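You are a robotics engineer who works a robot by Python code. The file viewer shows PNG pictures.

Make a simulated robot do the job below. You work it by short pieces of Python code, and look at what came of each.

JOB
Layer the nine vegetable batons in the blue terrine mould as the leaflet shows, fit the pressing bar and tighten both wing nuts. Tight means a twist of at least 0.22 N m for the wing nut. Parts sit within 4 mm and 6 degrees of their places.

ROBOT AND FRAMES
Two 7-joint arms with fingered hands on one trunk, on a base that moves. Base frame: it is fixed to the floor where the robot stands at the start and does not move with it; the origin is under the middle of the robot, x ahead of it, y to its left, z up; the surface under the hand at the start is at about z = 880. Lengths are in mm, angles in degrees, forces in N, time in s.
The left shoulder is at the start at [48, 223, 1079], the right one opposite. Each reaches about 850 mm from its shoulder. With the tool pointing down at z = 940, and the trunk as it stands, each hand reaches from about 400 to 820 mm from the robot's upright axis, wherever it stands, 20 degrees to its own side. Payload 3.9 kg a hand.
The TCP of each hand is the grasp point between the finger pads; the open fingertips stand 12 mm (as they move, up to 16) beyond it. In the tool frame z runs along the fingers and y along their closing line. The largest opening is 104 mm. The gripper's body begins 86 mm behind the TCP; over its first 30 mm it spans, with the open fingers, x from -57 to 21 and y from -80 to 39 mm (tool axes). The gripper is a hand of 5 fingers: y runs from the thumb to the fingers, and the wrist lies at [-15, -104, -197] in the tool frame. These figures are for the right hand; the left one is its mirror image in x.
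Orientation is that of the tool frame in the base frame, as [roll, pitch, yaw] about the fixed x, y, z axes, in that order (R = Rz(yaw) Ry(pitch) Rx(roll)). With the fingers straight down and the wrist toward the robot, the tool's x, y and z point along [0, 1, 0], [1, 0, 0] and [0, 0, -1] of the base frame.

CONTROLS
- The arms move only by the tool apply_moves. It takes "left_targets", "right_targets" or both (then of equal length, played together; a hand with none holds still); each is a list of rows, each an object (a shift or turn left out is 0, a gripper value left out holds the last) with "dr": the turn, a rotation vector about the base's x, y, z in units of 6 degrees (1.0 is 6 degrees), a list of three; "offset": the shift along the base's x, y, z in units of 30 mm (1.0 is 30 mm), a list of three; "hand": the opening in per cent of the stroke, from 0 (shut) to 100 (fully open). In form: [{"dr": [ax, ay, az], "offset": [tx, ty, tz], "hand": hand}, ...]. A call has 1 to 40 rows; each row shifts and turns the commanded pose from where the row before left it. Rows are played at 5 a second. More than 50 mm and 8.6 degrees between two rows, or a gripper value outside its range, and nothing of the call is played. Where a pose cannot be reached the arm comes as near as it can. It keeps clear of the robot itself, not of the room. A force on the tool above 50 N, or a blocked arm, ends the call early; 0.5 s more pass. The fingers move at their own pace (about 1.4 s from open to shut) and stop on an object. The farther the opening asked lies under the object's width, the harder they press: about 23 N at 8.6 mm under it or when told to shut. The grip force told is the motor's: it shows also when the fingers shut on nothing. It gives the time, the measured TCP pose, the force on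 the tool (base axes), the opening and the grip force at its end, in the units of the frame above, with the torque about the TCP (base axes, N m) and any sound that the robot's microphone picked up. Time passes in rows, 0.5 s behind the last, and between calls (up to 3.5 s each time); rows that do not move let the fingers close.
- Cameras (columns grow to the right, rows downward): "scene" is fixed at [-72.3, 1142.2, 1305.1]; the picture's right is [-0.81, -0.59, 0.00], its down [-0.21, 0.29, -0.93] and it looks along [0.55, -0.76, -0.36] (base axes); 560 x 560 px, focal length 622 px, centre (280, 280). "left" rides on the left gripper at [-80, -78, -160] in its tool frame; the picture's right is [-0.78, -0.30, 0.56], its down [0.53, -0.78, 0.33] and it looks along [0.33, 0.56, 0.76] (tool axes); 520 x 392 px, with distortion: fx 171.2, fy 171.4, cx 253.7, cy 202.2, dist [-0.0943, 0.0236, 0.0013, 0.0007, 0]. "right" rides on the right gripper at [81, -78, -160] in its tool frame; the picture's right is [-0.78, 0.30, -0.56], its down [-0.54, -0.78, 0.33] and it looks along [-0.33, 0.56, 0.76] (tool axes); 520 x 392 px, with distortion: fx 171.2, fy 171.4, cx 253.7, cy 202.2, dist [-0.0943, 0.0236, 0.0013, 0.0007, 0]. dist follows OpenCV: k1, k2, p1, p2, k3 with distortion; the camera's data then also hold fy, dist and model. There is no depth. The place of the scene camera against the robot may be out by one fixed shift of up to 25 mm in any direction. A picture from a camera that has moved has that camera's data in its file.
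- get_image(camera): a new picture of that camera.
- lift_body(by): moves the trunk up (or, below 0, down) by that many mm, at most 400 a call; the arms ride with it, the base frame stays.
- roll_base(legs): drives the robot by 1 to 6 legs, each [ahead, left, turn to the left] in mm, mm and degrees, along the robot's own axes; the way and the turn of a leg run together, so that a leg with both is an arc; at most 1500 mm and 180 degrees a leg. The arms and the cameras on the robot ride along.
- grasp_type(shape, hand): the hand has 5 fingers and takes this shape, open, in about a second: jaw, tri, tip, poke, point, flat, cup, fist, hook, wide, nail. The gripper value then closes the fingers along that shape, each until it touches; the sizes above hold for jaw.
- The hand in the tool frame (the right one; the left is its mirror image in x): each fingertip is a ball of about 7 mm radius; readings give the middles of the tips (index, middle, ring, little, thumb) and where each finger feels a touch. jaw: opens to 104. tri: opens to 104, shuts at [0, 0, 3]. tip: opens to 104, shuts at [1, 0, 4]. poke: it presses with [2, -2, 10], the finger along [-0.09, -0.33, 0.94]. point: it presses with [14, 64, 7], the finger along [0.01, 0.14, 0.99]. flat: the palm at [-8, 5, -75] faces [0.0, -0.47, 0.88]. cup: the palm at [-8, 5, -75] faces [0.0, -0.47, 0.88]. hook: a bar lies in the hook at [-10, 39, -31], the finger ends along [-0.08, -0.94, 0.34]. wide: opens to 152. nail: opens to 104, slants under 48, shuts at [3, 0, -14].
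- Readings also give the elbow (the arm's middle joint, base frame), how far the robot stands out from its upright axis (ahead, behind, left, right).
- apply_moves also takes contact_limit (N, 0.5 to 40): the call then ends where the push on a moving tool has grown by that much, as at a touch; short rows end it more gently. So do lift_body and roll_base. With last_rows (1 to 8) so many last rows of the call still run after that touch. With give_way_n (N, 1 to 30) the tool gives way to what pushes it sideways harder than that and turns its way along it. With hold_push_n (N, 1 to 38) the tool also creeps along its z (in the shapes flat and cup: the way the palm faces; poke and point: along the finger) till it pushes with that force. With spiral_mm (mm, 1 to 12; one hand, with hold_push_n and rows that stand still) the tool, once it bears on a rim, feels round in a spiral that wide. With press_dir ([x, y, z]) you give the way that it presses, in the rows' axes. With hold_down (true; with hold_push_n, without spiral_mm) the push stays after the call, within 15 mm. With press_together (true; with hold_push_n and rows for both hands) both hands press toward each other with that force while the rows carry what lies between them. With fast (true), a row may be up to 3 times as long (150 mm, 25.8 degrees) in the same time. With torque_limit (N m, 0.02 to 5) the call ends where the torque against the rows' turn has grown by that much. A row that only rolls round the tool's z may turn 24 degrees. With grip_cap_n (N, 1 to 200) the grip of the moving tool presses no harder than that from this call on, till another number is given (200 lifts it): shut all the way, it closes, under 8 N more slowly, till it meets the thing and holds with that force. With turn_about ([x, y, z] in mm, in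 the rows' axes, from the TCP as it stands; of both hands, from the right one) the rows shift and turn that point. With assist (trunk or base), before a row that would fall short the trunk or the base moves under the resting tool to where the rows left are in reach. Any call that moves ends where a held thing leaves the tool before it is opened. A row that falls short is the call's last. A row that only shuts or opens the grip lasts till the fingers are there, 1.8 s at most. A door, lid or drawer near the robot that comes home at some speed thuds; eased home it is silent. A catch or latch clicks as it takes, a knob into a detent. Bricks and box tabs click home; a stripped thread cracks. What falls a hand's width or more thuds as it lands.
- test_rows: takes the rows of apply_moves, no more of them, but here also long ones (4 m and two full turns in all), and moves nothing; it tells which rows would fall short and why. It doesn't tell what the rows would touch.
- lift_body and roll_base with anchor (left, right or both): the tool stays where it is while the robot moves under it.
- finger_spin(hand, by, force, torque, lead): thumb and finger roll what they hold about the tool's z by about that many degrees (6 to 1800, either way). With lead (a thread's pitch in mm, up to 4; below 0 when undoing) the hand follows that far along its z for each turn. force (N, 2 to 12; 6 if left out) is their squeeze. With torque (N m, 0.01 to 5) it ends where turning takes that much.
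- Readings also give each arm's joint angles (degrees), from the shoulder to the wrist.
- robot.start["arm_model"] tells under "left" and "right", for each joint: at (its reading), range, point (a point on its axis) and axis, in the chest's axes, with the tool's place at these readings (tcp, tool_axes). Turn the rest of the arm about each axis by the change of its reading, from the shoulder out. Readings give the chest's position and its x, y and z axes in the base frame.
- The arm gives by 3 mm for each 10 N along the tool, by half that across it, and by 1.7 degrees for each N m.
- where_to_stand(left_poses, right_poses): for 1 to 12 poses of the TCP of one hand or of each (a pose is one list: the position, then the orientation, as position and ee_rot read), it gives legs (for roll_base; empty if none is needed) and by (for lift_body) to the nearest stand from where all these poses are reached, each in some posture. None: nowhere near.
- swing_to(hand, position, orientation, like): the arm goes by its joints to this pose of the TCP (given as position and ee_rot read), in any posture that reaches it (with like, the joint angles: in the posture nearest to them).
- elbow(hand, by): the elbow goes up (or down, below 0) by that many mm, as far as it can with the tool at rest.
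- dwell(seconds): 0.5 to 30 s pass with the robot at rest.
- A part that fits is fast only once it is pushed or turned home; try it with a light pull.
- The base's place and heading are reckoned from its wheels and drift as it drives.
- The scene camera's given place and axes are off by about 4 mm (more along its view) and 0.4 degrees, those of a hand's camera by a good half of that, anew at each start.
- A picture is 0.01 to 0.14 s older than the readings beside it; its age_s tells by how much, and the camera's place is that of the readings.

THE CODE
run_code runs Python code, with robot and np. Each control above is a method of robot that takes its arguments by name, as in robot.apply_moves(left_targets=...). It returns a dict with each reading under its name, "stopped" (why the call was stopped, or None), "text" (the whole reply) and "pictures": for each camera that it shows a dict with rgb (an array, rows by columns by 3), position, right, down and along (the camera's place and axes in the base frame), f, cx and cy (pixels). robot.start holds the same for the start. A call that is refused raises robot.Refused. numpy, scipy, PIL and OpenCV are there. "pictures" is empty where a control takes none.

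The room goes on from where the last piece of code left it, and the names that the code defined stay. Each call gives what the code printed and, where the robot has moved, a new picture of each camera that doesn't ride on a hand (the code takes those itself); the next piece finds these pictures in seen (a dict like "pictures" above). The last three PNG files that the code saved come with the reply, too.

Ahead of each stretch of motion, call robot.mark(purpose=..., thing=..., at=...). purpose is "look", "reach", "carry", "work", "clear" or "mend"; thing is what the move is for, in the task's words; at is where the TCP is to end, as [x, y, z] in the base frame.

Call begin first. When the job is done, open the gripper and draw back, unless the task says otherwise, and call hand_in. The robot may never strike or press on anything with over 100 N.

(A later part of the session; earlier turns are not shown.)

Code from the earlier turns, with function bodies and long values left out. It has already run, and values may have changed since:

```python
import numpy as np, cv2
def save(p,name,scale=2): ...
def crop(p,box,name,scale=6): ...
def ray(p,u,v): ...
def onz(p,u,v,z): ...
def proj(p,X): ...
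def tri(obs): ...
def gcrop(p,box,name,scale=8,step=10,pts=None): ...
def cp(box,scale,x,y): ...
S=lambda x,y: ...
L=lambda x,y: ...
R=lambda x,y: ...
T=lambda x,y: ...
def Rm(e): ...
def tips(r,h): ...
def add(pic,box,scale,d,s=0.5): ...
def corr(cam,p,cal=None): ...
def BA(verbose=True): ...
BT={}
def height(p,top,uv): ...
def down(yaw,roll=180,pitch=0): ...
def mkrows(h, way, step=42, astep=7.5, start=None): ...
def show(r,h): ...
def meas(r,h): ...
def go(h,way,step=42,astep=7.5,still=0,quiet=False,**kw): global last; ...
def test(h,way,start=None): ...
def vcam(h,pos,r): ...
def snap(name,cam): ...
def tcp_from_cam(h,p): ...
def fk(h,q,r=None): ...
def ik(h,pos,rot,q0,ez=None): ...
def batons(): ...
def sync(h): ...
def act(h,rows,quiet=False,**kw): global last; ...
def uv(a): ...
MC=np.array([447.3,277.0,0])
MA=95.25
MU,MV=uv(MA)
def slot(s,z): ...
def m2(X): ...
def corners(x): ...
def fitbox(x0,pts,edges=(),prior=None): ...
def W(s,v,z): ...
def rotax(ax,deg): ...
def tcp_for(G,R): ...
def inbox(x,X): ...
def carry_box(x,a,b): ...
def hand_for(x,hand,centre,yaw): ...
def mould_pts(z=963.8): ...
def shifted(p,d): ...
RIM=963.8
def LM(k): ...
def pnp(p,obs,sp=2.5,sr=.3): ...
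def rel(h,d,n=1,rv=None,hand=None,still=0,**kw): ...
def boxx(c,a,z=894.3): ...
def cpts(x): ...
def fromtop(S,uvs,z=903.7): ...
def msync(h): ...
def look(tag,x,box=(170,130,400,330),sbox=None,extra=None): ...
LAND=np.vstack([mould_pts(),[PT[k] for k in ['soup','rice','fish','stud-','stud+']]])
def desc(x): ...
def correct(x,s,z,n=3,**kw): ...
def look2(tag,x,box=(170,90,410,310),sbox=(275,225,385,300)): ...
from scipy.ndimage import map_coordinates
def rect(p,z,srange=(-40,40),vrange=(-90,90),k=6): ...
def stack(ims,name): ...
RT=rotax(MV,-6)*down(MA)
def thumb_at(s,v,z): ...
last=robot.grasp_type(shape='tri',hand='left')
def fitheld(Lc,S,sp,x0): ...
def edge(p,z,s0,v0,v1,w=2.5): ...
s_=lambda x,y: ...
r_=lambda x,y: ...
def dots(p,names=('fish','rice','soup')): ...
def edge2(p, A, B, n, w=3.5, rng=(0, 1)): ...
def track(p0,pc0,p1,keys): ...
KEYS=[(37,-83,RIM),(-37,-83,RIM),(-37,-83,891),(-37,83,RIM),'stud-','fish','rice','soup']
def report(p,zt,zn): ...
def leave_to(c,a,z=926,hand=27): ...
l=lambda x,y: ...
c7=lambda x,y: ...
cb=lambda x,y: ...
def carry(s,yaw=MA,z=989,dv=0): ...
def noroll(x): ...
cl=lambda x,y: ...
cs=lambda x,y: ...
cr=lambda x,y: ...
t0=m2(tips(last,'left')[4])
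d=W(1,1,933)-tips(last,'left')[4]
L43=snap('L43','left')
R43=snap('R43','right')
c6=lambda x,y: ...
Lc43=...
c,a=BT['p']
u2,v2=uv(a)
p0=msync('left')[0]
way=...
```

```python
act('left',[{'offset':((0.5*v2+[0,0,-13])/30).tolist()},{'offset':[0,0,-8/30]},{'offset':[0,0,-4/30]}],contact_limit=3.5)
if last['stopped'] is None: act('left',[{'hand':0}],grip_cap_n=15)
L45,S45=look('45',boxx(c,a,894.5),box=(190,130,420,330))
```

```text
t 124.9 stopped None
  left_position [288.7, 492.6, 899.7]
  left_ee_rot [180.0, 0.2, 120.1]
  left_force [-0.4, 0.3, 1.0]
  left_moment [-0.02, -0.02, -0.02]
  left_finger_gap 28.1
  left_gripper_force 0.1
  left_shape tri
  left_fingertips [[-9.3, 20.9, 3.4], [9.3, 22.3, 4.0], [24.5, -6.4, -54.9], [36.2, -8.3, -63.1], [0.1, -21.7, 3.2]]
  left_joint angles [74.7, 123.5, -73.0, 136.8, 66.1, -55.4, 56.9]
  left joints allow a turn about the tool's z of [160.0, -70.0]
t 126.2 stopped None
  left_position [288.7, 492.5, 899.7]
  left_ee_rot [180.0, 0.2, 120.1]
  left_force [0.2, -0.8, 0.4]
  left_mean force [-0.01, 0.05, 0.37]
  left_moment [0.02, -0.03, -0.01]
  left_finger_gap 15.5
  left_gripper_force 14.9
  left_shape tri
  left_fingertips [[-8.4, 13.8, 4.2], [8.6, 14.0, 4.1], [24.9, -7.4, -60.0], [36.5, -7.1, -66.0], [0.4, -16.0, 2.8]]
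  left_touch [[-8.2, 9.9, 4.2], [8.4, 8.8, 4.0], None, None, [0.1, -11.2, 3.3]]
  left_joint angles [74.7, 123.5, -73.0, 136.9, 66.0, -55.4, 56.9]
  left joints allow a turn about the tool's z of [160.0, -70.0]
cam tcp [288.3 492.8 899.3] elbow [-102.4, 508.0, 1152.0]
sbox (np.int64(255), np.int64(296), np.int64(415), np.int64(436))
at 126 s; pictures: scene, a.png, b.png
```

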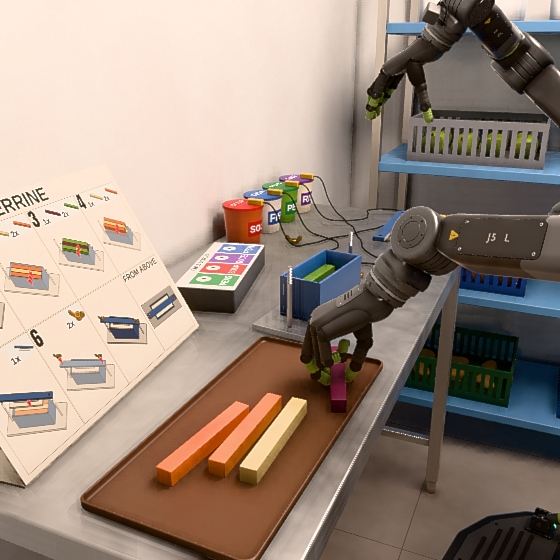

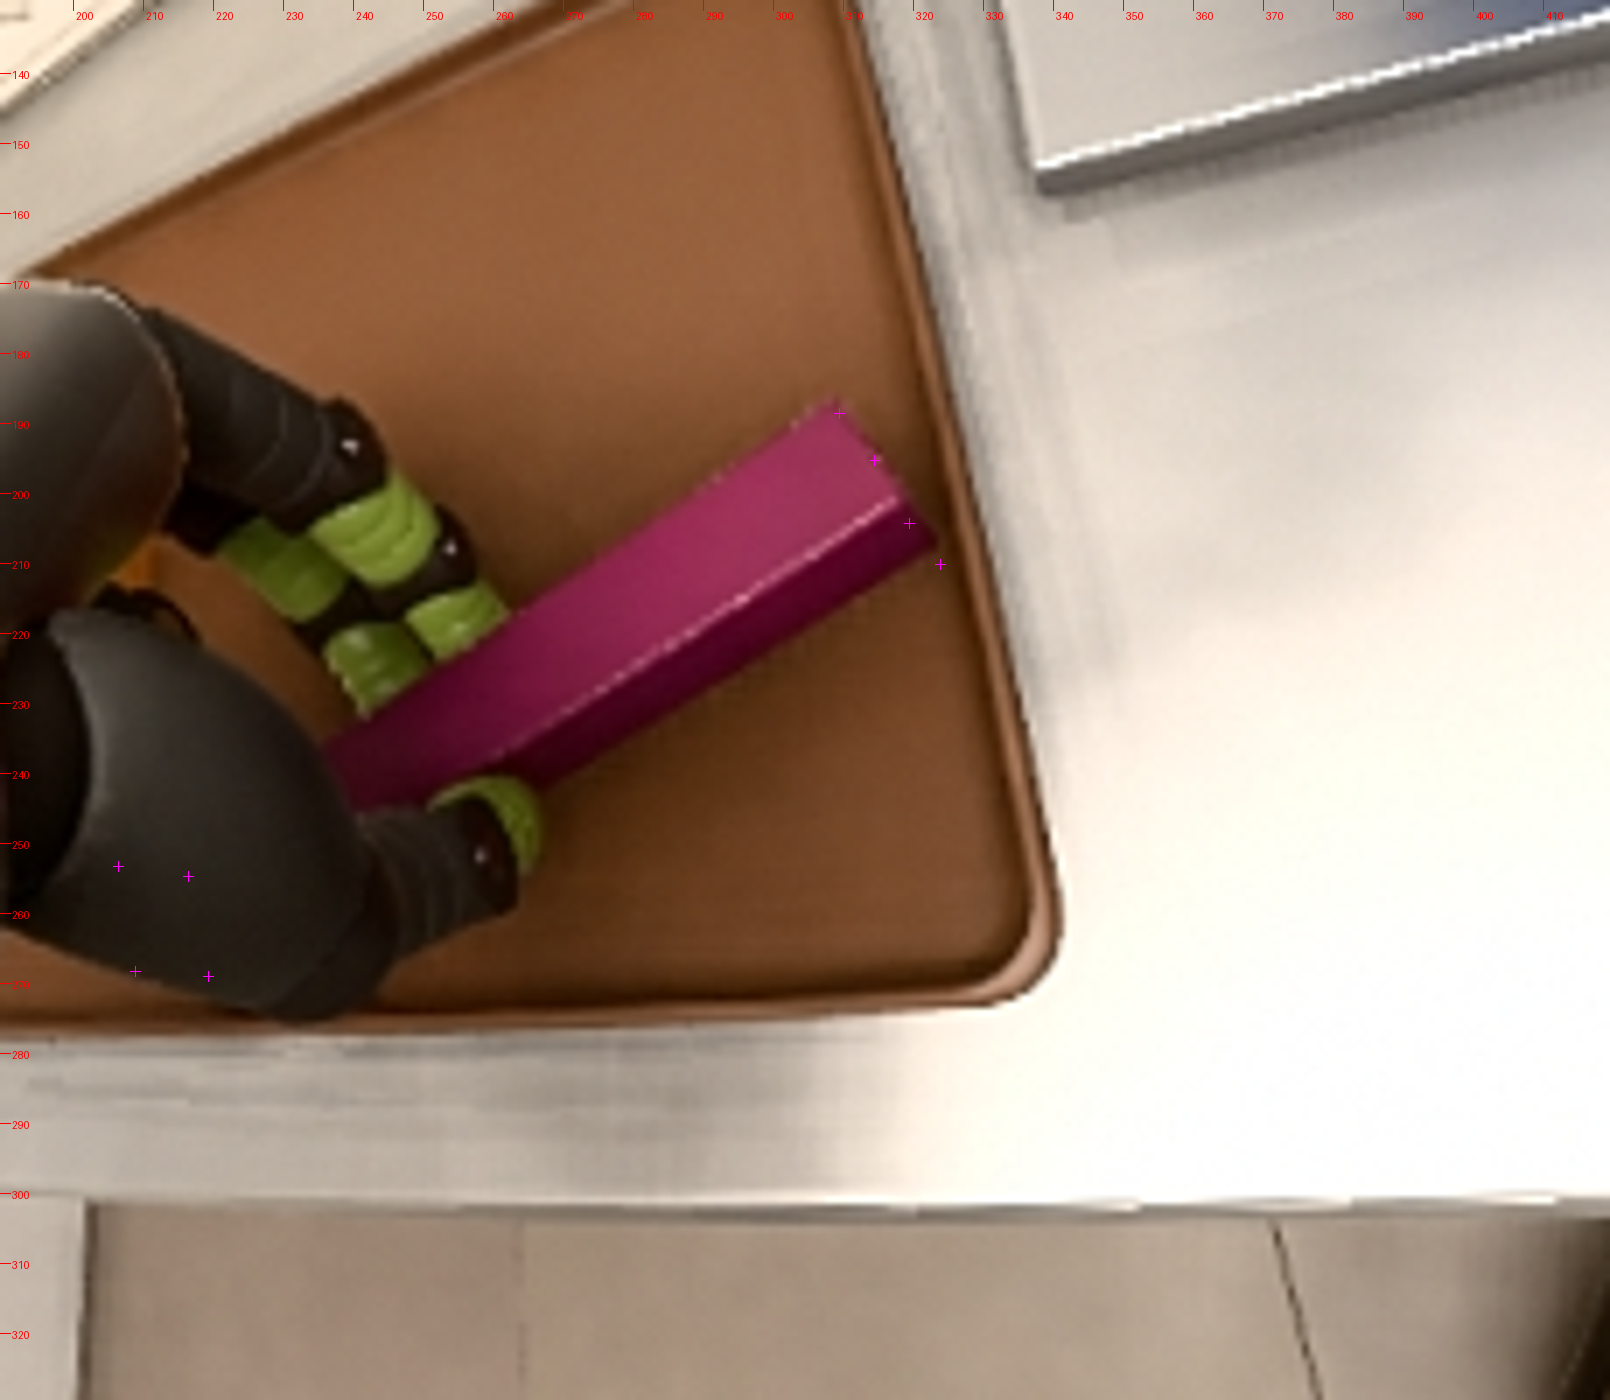

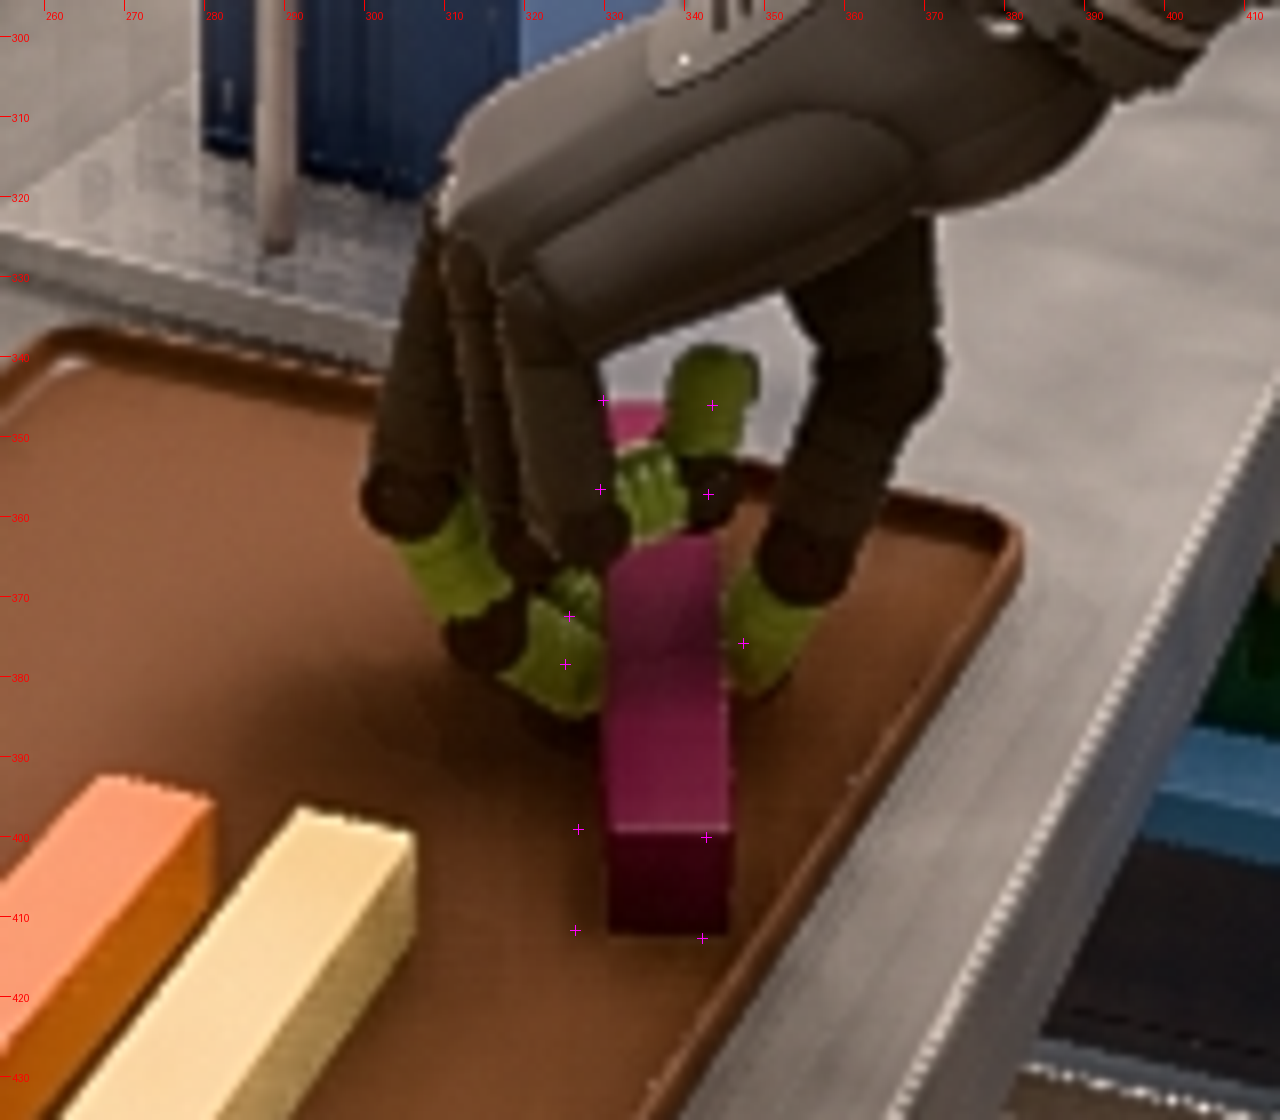

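```python
robot.mark(purpose='carry',thing='purple baton',at=W(0,0,970).tolist())
p0=msync('left')[0]
go('left',[(p0+[0,0,45],None,None,23),(W(-85,150,1015),down(108),None,38),(W(-8,24,1028),down(MA-1),None,38),(W(0,0,987),down(MA-1),None,16)],still=2)
XP=np.r_[W(0,0,982),0,0,np.radians(MA-90)]
L46,S46=look2('46',XP,box=(170,90,410,320),sbox=(270,215,390,300)); print(last['left_elbow'])
```

```text
t 130.3 stopped None
  left_position [447.8, 275.7, 986.5]
  left_ee_rot [180.0, 0.0, 94.0]
  left_force [-1.2, -0.3, -0.3]
  left_mean force [-0.04, -0.12, -0.4]
  left_moment [-0.02, 0.02, 0.01]
  left_finger_gap 15.3
  left_gripper_force 15.6
  left_shape tri
  left_fingertips [[-8.4, 13.8, 4.2], [8.1, 13.0, 4.7], [24.3, -5.0, -64.9], [37.2, -5.0, -71.0], [0.4, -16.0, 2.8]]
  left_touch [[-7.2, 9.9, 3.7], [7.9, 8.1, 3.5], None, None, [0.6, -10.6, 3.5]]
  left_joint angles [76.7, 62.7, -42.7, 127.1, 65.9, -100.1, 55.4]
  left joints allow a turn about the tool's z of [210.0, -130.0]
  rows 16 cmd [447.3 277.  987. ] err [ 0.5 -1.3 -0.5]
[203.8, 508.3, 1036.2]
at 130 s; pictures: scene, a.png, b.png
```

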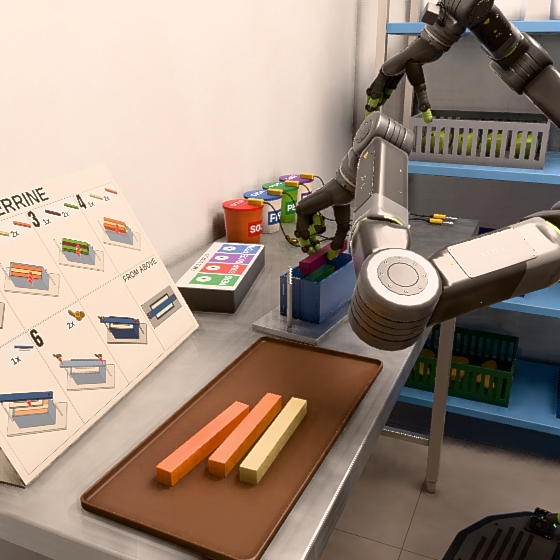

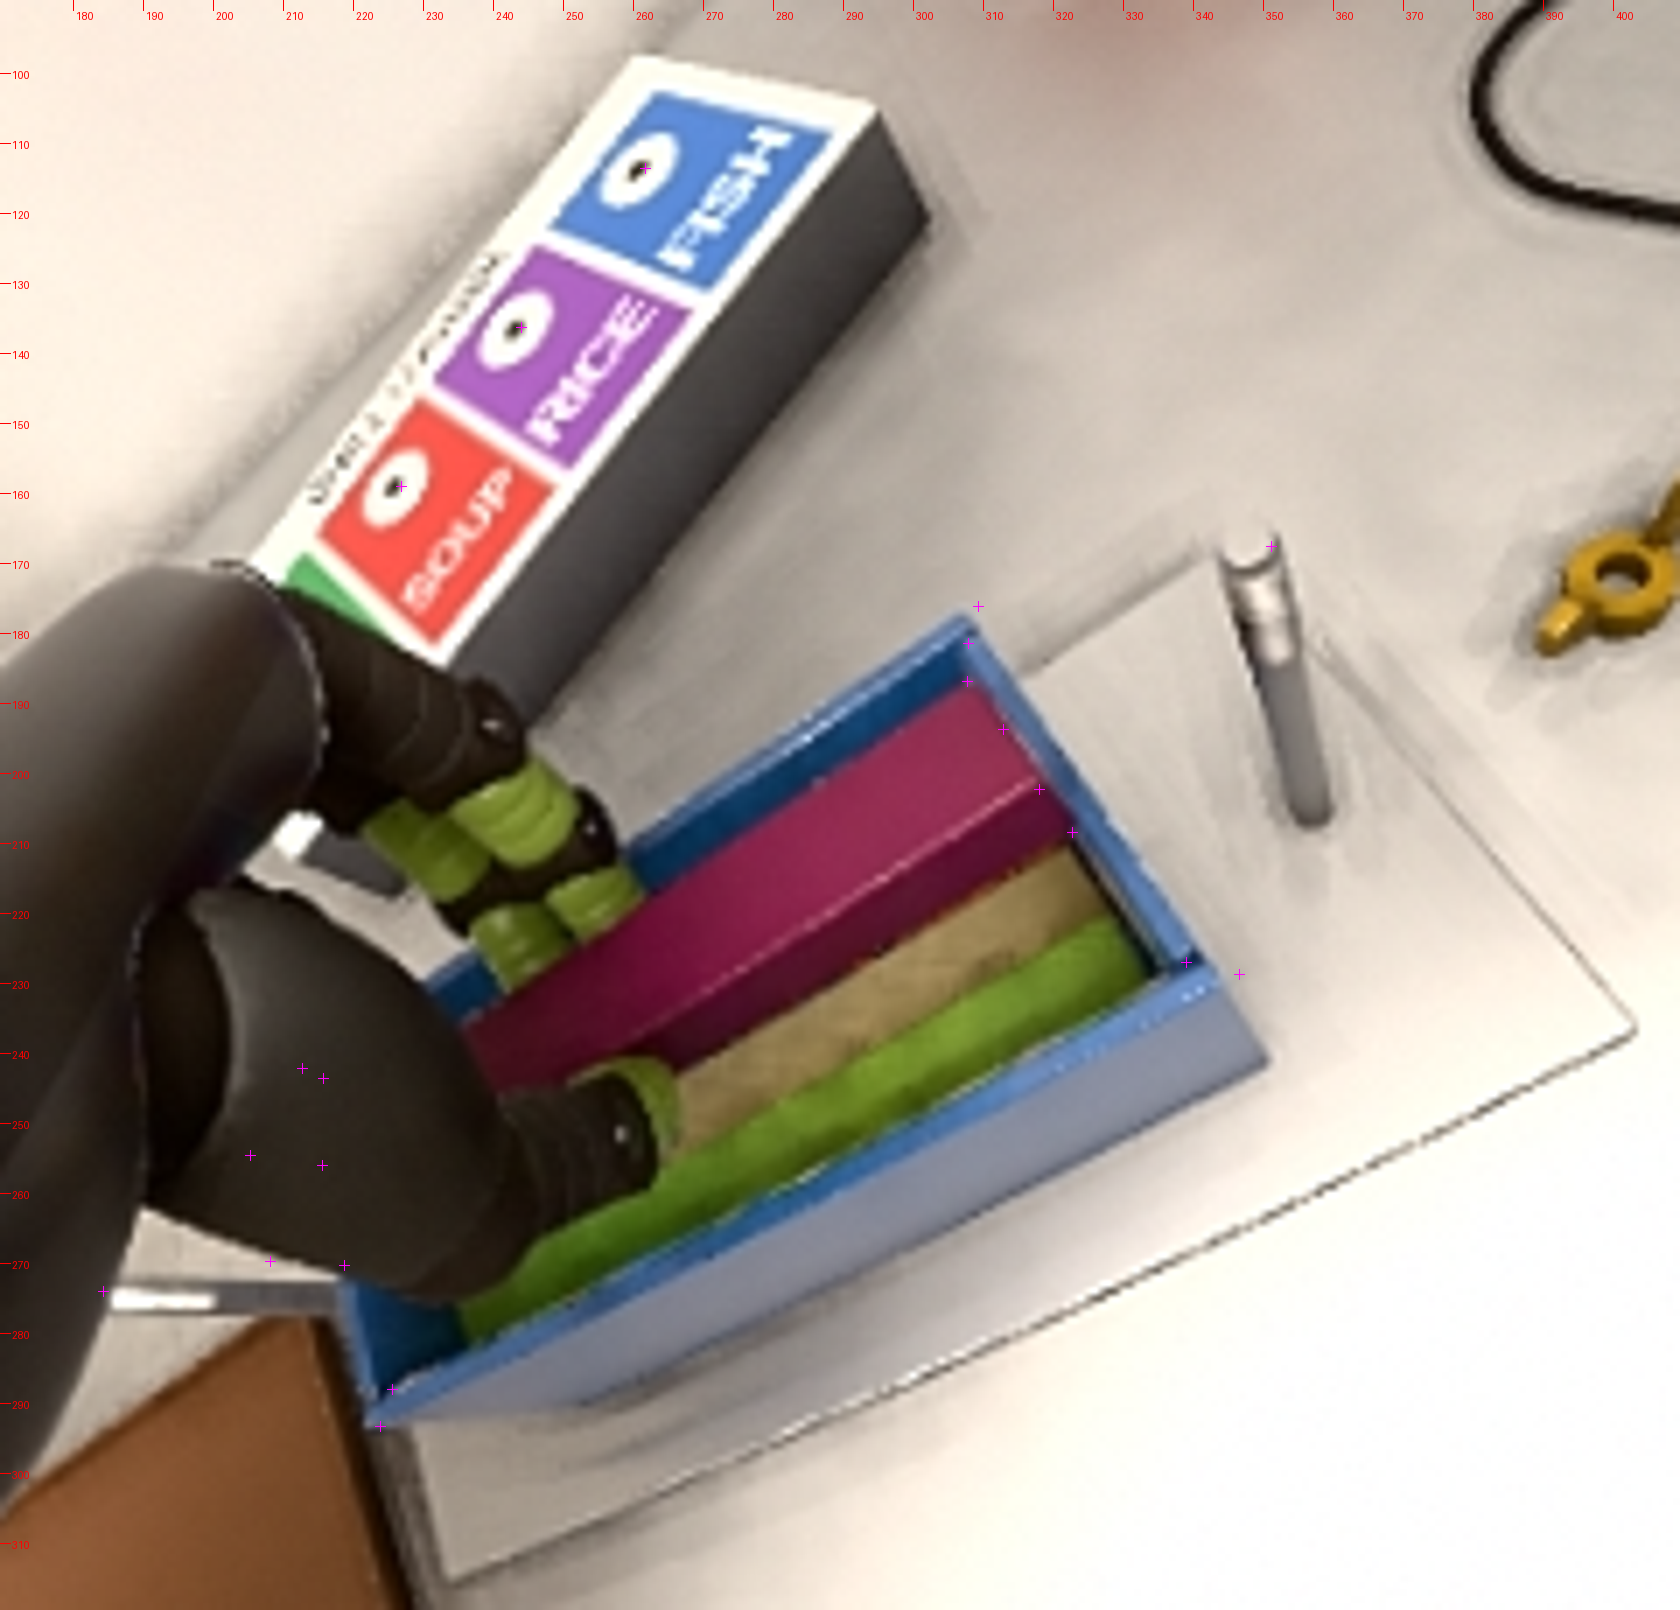

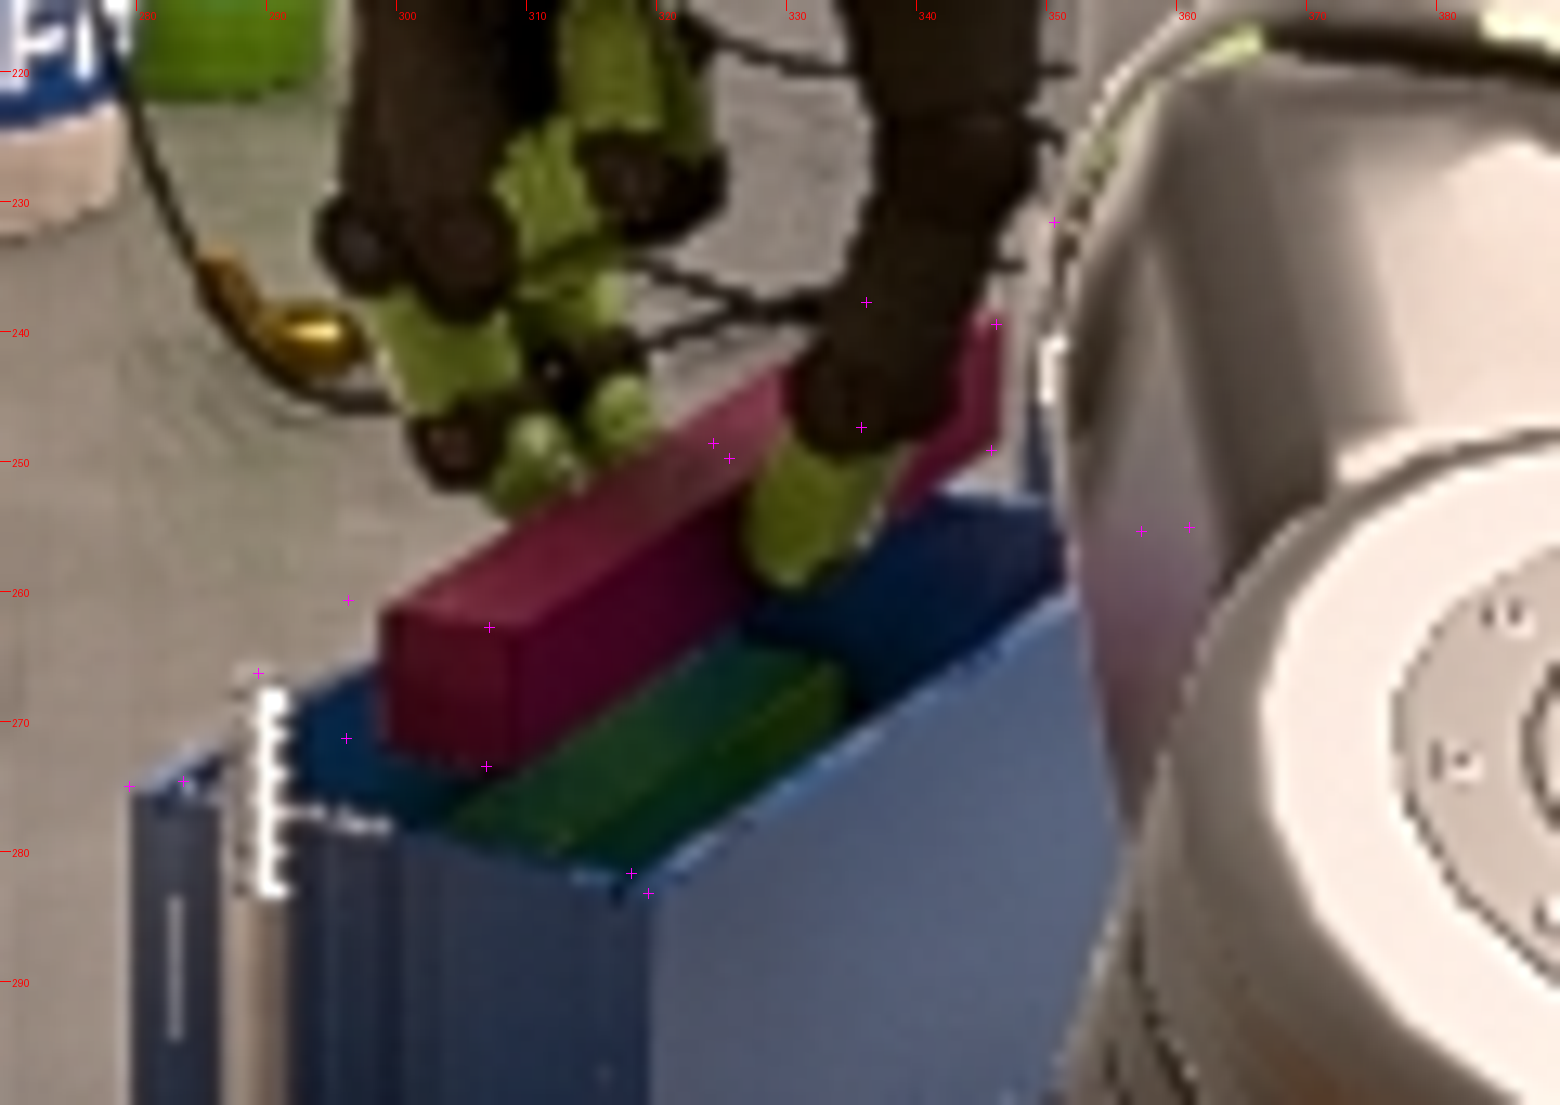

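```python
O46=[((37,-83,RIM),c7(965,611)),((-37,-83,RIM),c7(1219,981)),((-37,-83,891),c7(1270,1061)),((-37,83,RIM),c7(364,1428)),('stud-',c7(1248,545)),('fish',c7(638,171)),('rice',c7(515,329)),('soup',c7(394,488))]
Lc46=pnp(L46,O46)
INP=[((1,-1,1),c7(969,680)),((-1,-1,1),c7(1039,777)),((-1,-1,-1),c7(1076,826))]
INE=[((1,1,1),(1,-1,1),c7(650,895)),((1,1,1),(1,-1,1),c7(465,1028)),((-1,1,1),(-1,-1,1),c7(640,1037)),((-1,1,-1),(-1,-1,-1),c7(690,1068))]
cs=lambda x,y: cp((270,215),13,x,y)
XB=fitheld(Lc46,S46,[((1,1,1),cs(380,604)),((-1,1,1),cs(520,626)),((-1,1,-1),cs(517,775)),((1,1,-1),cs(380,750)),((-1,-1,1),cs(1001,320)),((-1,-1,-1),cs(998,450))],XP)
desc(XB); print(inbox(XB,meas(last,'left')[0]), m2(meas(last,'left')[0]))
report(Lc46,XB[2]+9.2,936)
```

```text
pnp [-0.9 -2.5 -1.6] [-0.  -0.1  0.1] res [-0.3 -0.3  0.1 -0.3  0.1 -0.2 -0.1 -0.   0.3  0.7  0.   0.  -0.1  0.1
 -0.   0. ]
res [-0.3 -0.6  0.2  0.3 -0.1  0.1 -0.2  0.5  0.   0.3  0.5 -0.4  0.1 -0.1
  0.1  0.4  0.3  0.1  0.   0.8 -0.2 -0.1]
s,v,z [ -1.4  -3.1 980.6] roll,pitch,yaw err [2.4 0.1 1.2]
[1.6 1.7 5.9] [  0.4  -1.3 986.5]
far top [9.4, 8.85, 7.7] near bottom [-11.95, -11.85] near side baton [-12.7, -12.7, -13.5] => s -2.06 yaw err 1.3 end -77.44999999999997
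at 130 s; pictures: none, as the robot has not moved
```

```python
XP=correct(noroll(XB),-0.3,967.5)
L47,S47=look2('47',XP,box=(170,90,410,320),sbox=(270,215,390,300))
```

```text
t 131.5 stopped None
  left_position [447.1, 279.9, 974.3]
  left_ee_rot [-179.9, 0.1, 92.9]
  left_force [0.2, -0.8, -0.4]
  left_moment [-0.03, 0.02, 0.02]
  left_finger_gap 15.3
  left_gripper_force 14.4
  left_shape tri
  left_fingertips [[-8.4, 13.8, 4.2], [8.1, 13.0, 4.7], [24.3, -5.0, -64.9], [37.2, -5.0, -71.0], [0.4, -16.0, 2.8]]
  left_touch [[-7.6, 9.8, 4.1], [8.3, 9.1, 4.5], None, None, [-0.2, -11.3, 2.7]]
  left_joint angles [74.0, 64.7, -42.6, 127.7, 65.4, -96.7, 53.9]
  left joints allow a turn about the tool's z of [210.0, -130.0]
[  0.1   2.9 974.3] aim [  1.5   1.7 973.4]
at 131 s; pictures: scene, a.png, b.png
```

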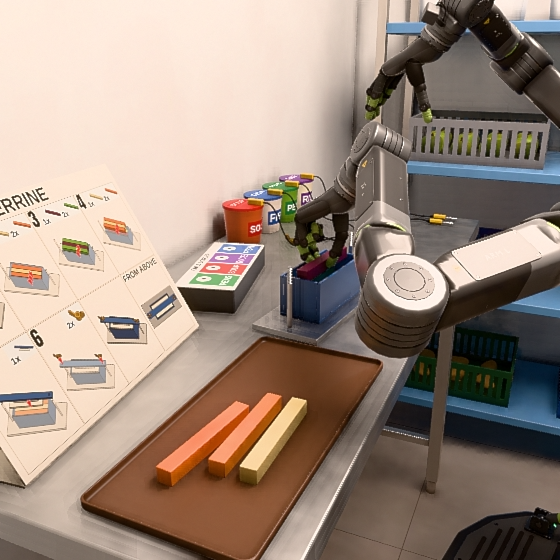

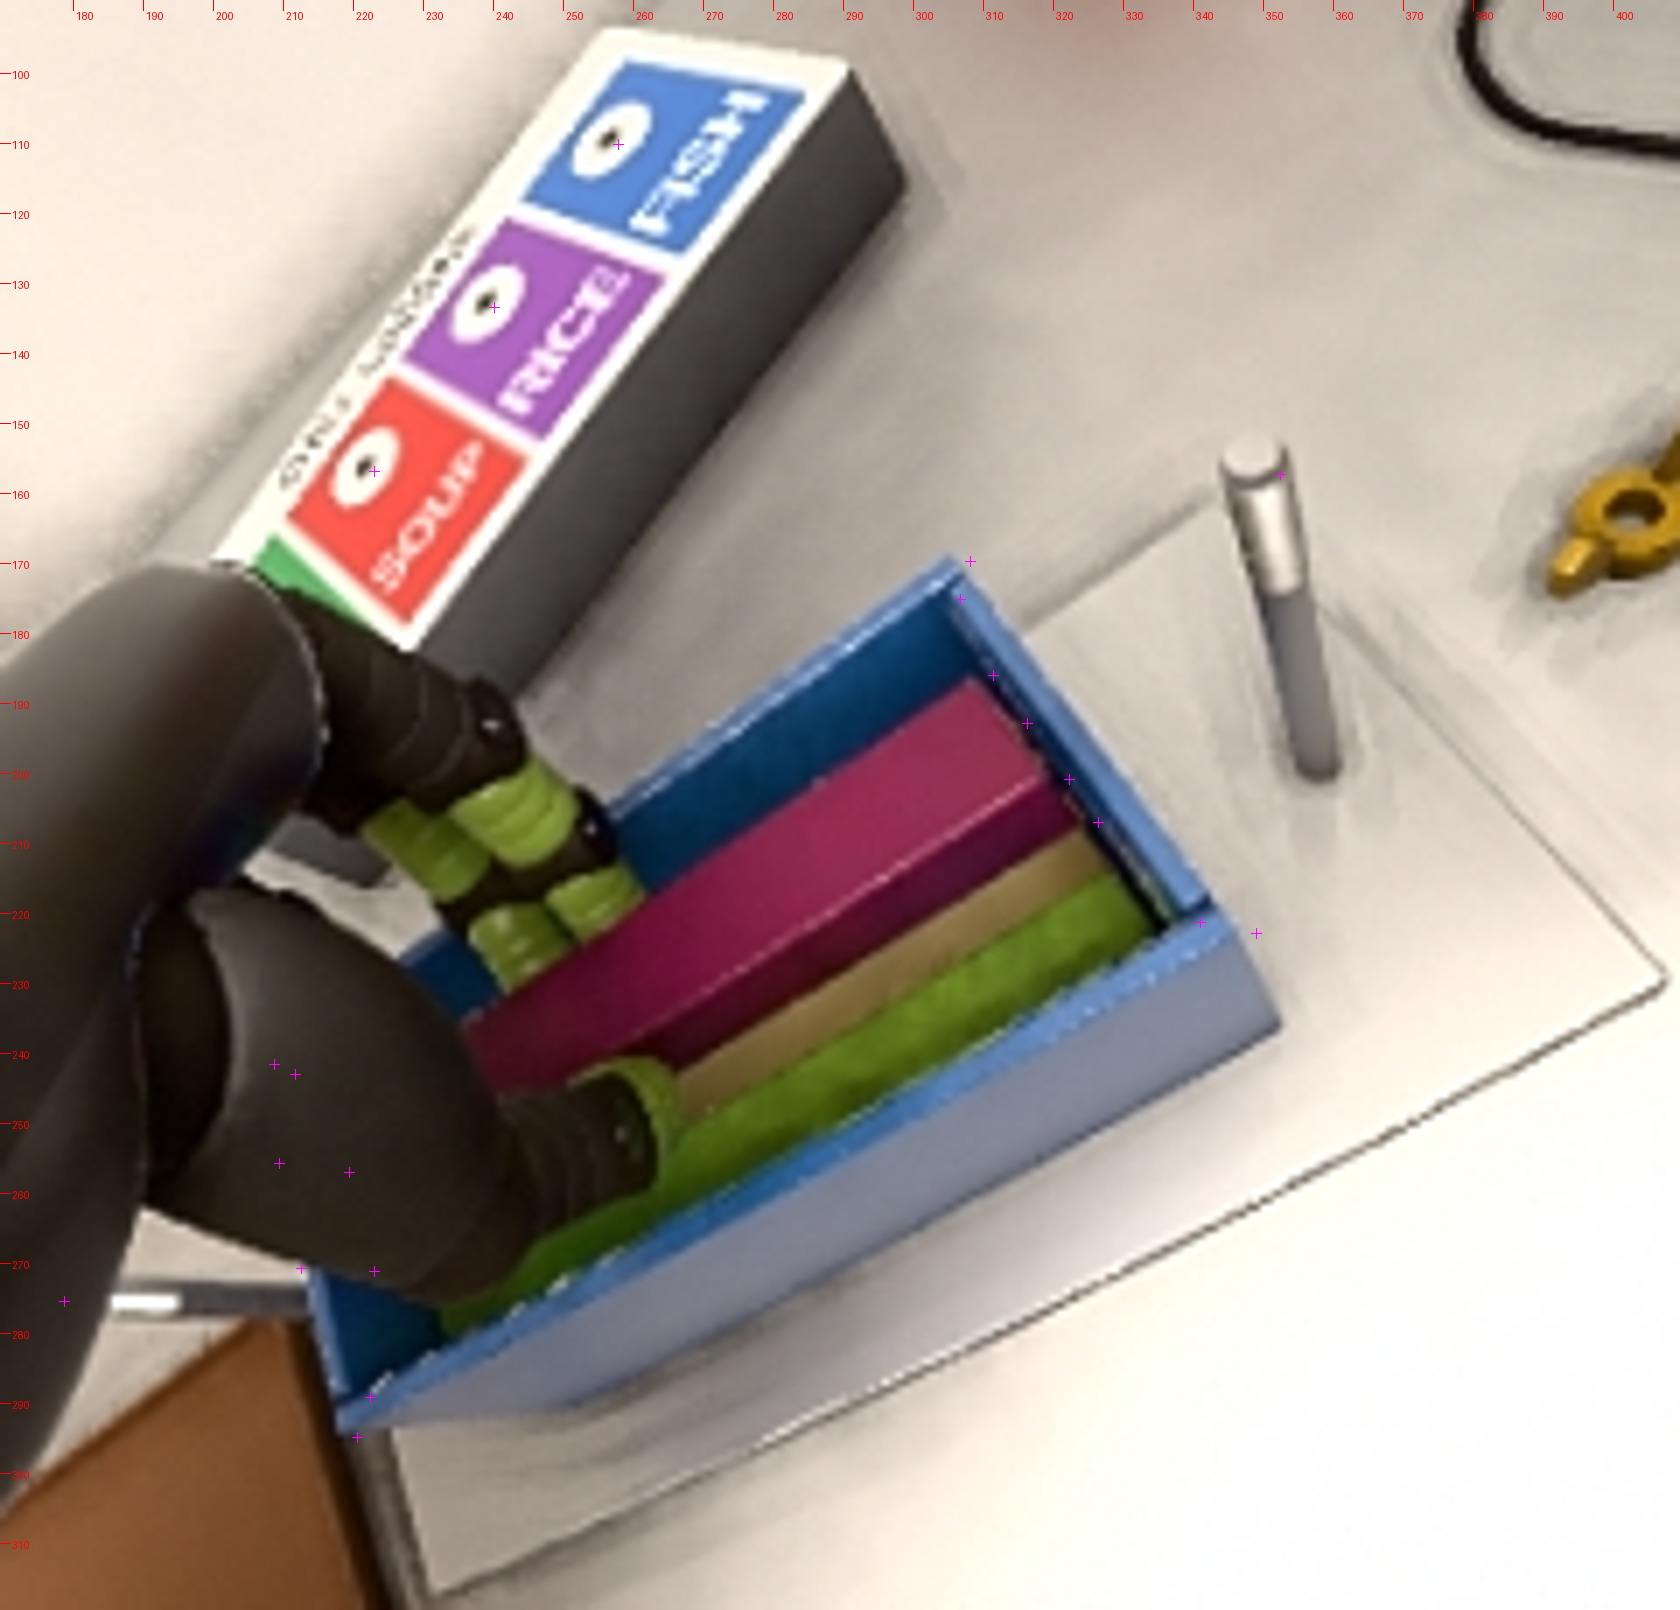

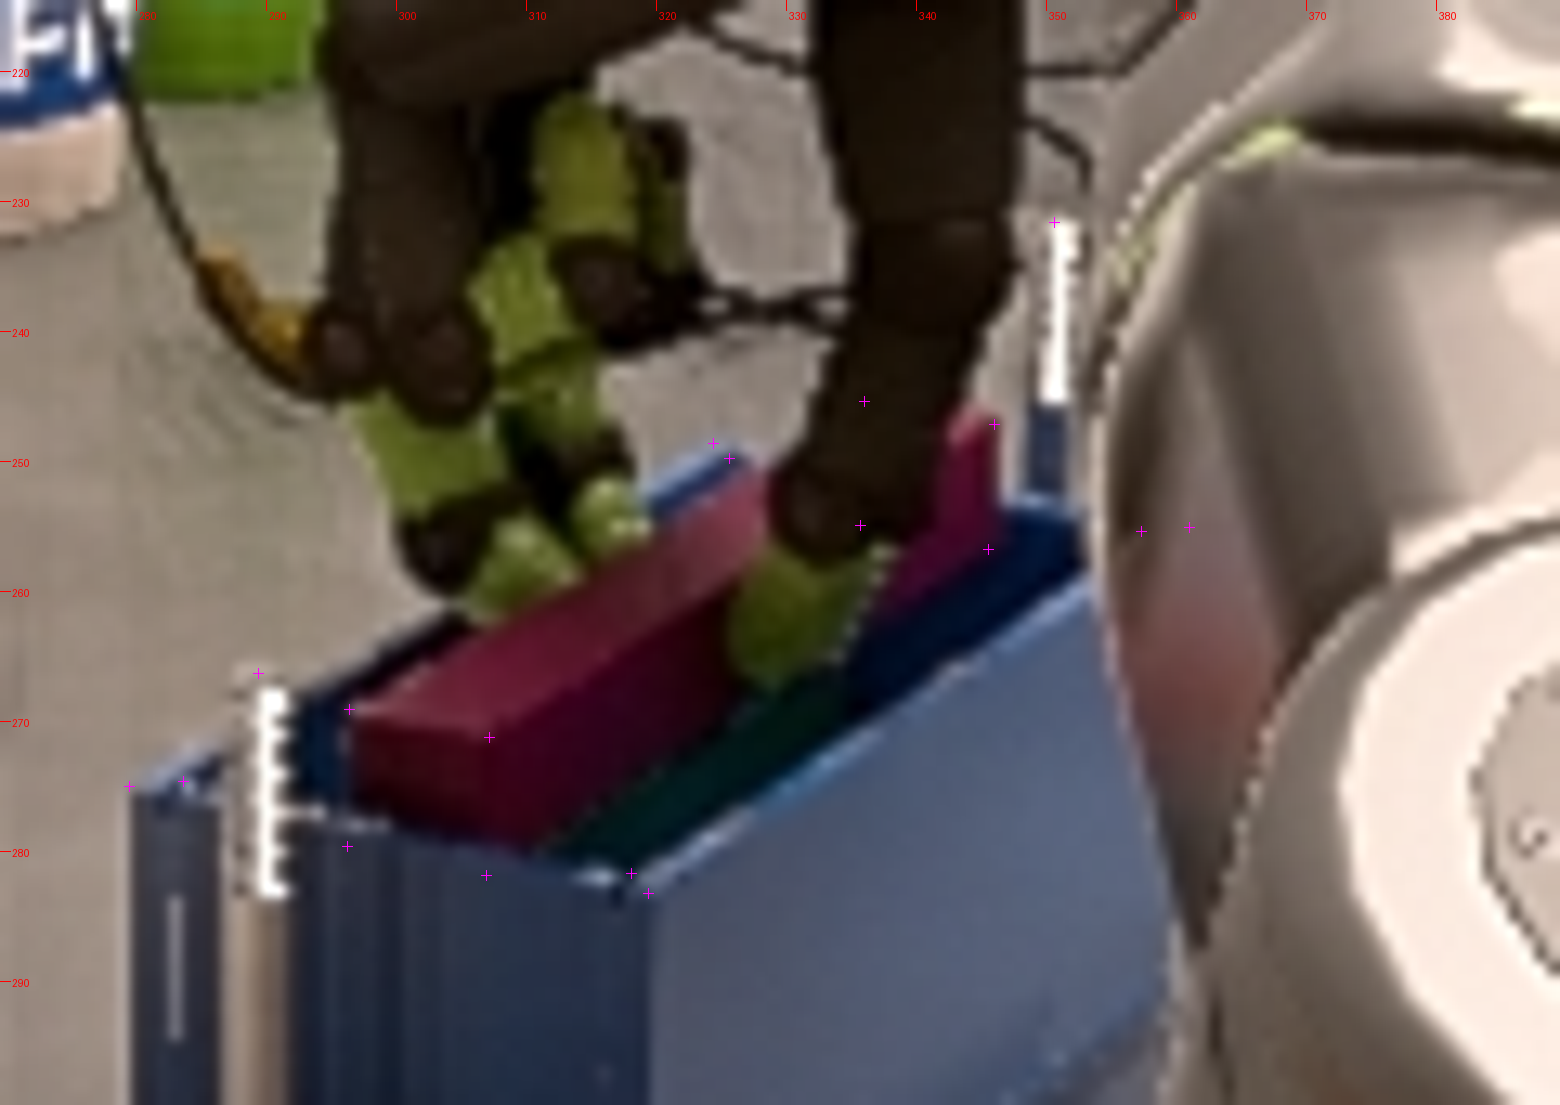

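```python
O47=[((37,-83,RIM),c7(950,554)),((-37,-83,RIM),c7(1233,931)),((-37,-83,891),c7(1283,1025)),((-37,83,RIM),c7(337,1435)),('stud-',c7(1253,458)),('fish',c7(608,139)),('rice',c7(485,302)),('soup',c7(364,467))]
Lc47=pnp(L47,O47)
XB=fitheld(Lc47,S47,[((1,1,1),cs(350,707)),((-1,1,1),cs(492,732)),((-1,-1,1),cs(1000,420))],XP); desc(XB)
report(Lc47,XB[2]+9.2,936)
act('left',[{'hand':0}],grip_cap_n=3)
L48=snap('L48','left'); Lc48=pnp(L48,track(L47,Lc47,L48,KEYS)); report(Lc48,XB[2]+9.2,936)
R48=snap('R48','right'); gcrop(R48,(20,140,160,250),'c.png',9,pts=np.vstack([LAND,cpts(XB)]))
```

```text
pnp [-1.6 -2.5 -3.4] [ 0.2 -0.1  0.1] res [ 0.  -0.1  0.1 -0.6  0.  -0.  -0.2 -0.1  0.2  0.7 -0.  -0.  -0.2  0.1
 -0.1  0.1]
res [-0.2 -0.5  0.2  0.3  0.   0.2  0.1  0.3  0.  -0.1 -0.3  0.  -0.1  0.6
 -0.2 -0.3]
s,v,z [ -1.6   1.  968.1] roll,pitch,yaw err [3.2 0.2 0. ]
far top [7.8, 8.1, 8.2] near bottom [-11.95, -11.65] near side baton [-11.05, -11.0, -13.5] => s -1.94 yaw err -0.28 end -75.34999999999998
t 132.1 stopped None
  left_position [447.1, 279.8, 974.3]
  left_ee_rot [-179.9, 0.1, 92.9]
  left_force [-0.2, -0.2, -0.1]
  left_mean force [0.21, 0.01, -0.71]
  left_moment [0.0, 0.02, 0.0]
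  left_finger_gap 15.5
  left_gripper_force 5.3
  left_shape tri
  left_fingertips [[-8.2, 14.6, 4.0], [8.5, 14.0, 4.7], [25.4, -4.1, -65.5], [37.2, -5.0, -71.0], [1.1, -16.5, 2.3]]
  left_touch [[-8.6, 9.1, 4.5], [8.3, 8.6, 4.2], None, None, [1.1, -11.1, 2.4]]
  left_joint angles [74.0, 64.7, -42.6, 127.6, 65.5, -96.8, 53.9]
  left joints allow a turn about the tool's z of [210.0, -130.0]
pnp [-1.6 -2.  -3. ] [ 0.  -0.1  0.1] res [ 0.   0.1 -0.  -0.1 -0.  -0.1  0.  -0.1  0.2  0.1 -0.1  0.1 -0.1  0.
 -0.1 -0. ]
far top [7.55, 7.65, 8.05] near bottom [-7.55, -12.05] near side baton [-12.45, -11.05, -8.65] => s -2.17 yaw err -0.39 end -76.64999999999998
at 132 s; pictures: scene, c.png
```

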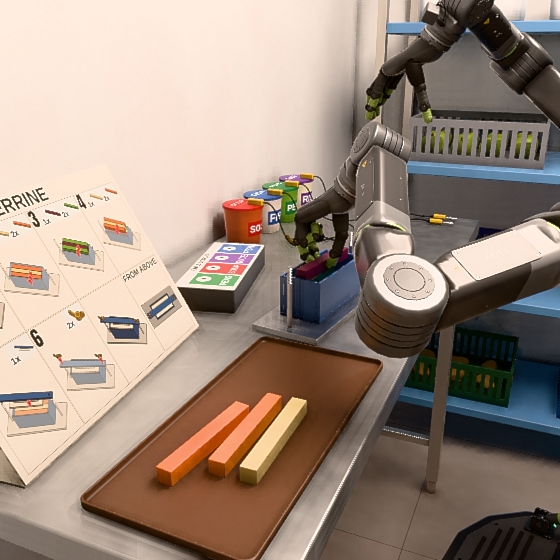

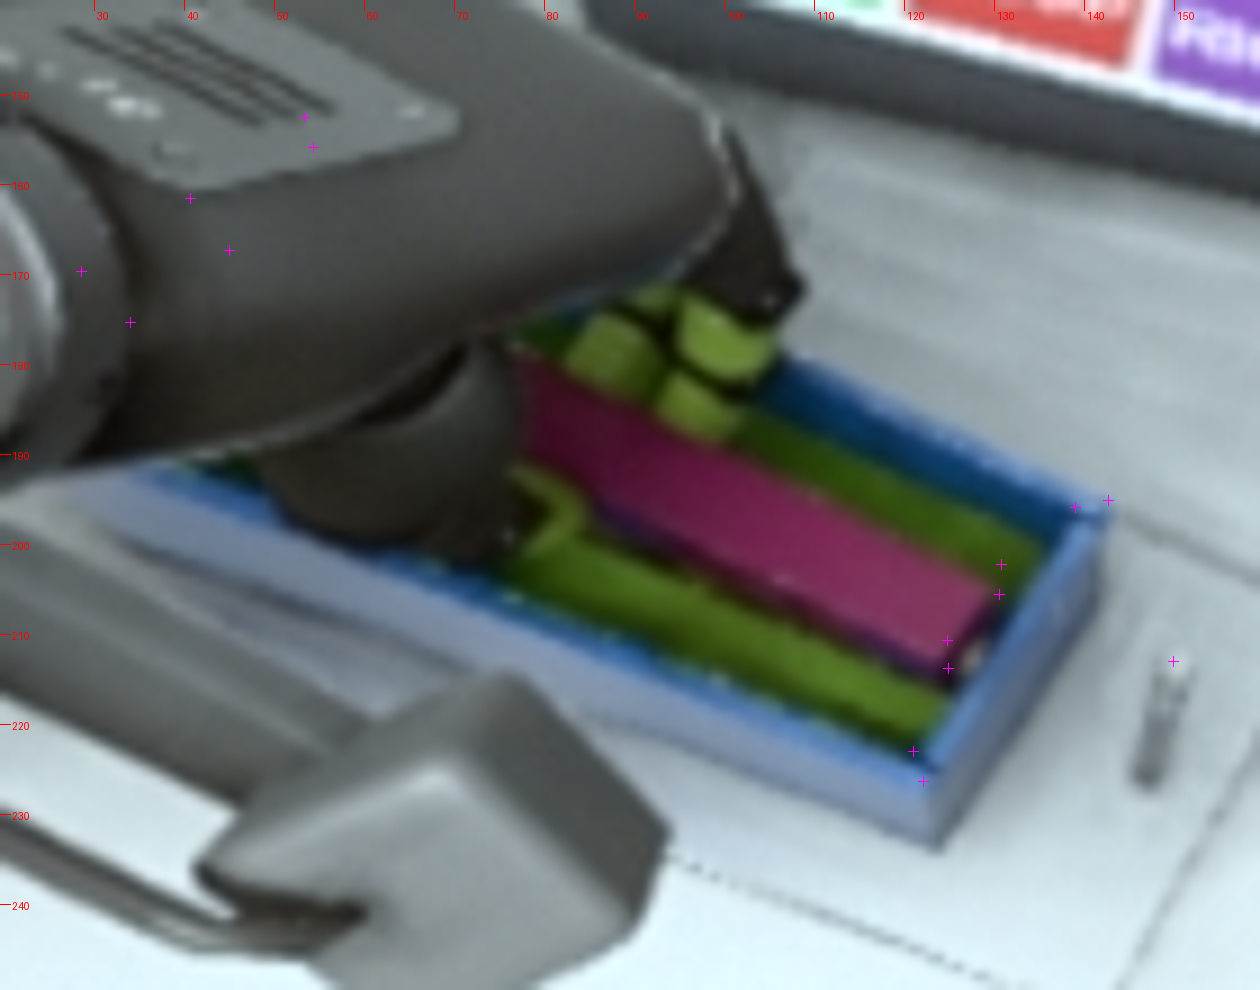

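```python
L48b=snap('L48b','left'); 
avg=lambda ps: dict(ps[0],rgb=np.mean([p['rgb'].astype(float) for p in ps],0).astype(np.uint8))
La=dict(Lc48,rgb=avg([L48,L48b,snap('x','left'),snap('x','left')])['rgb'])
def prof(p,z,s0,s1,v0,v1):
    s=np.arange(s0,s1+.01,.5); v=np.linspace(v0,v1,40); Vv,Ss=np.meshgrid(v,s)
    U=proj(p,MC+Ss.reshape(-1,1)*MU+Vv.reshape(-1,1)*MV+[0,0,z])
    im=np.stack([map_coordinates(p['rgb'][...,i].astype(float),[U[:,1],U[:,0]],order=1).reshape(Ss.shape).mean(1) for i in range(3)],-1)
    return s,im
s,im=prof(La,936,-16,-7,-70,-10); print(np.c_[s,im].round(0).T)
stack([rect(La,936),rect(La,XB[2]-9.2),rect(La,XB[2]+9.2)],'a.png')
```

```text
[[-16. -16. -15. -14. -14. -14. -13. -12. -12. -12. -11. -10. -10. -10.
   -9.  -8.  -8.  -8.  -7.]
 [ 96.  96.  97.  97.  98.  99.  98.  95.  94.  96. 101. 106. 110. 112.
  114. 115. 117. 119. 118.]
 [120. 120. 120. 120. 119. 117. 113. 106.  99.  95.  94.  94.  94.  94.
   94.  94.  95.  95.  93.]
 [ 28.  29.  29.  30.  31.  31.  31.  29.  28.  30.  35.  40.  43.  45.
   47.  49.  52.  56.  58.]]
at 132 s; pictures: a.png
```

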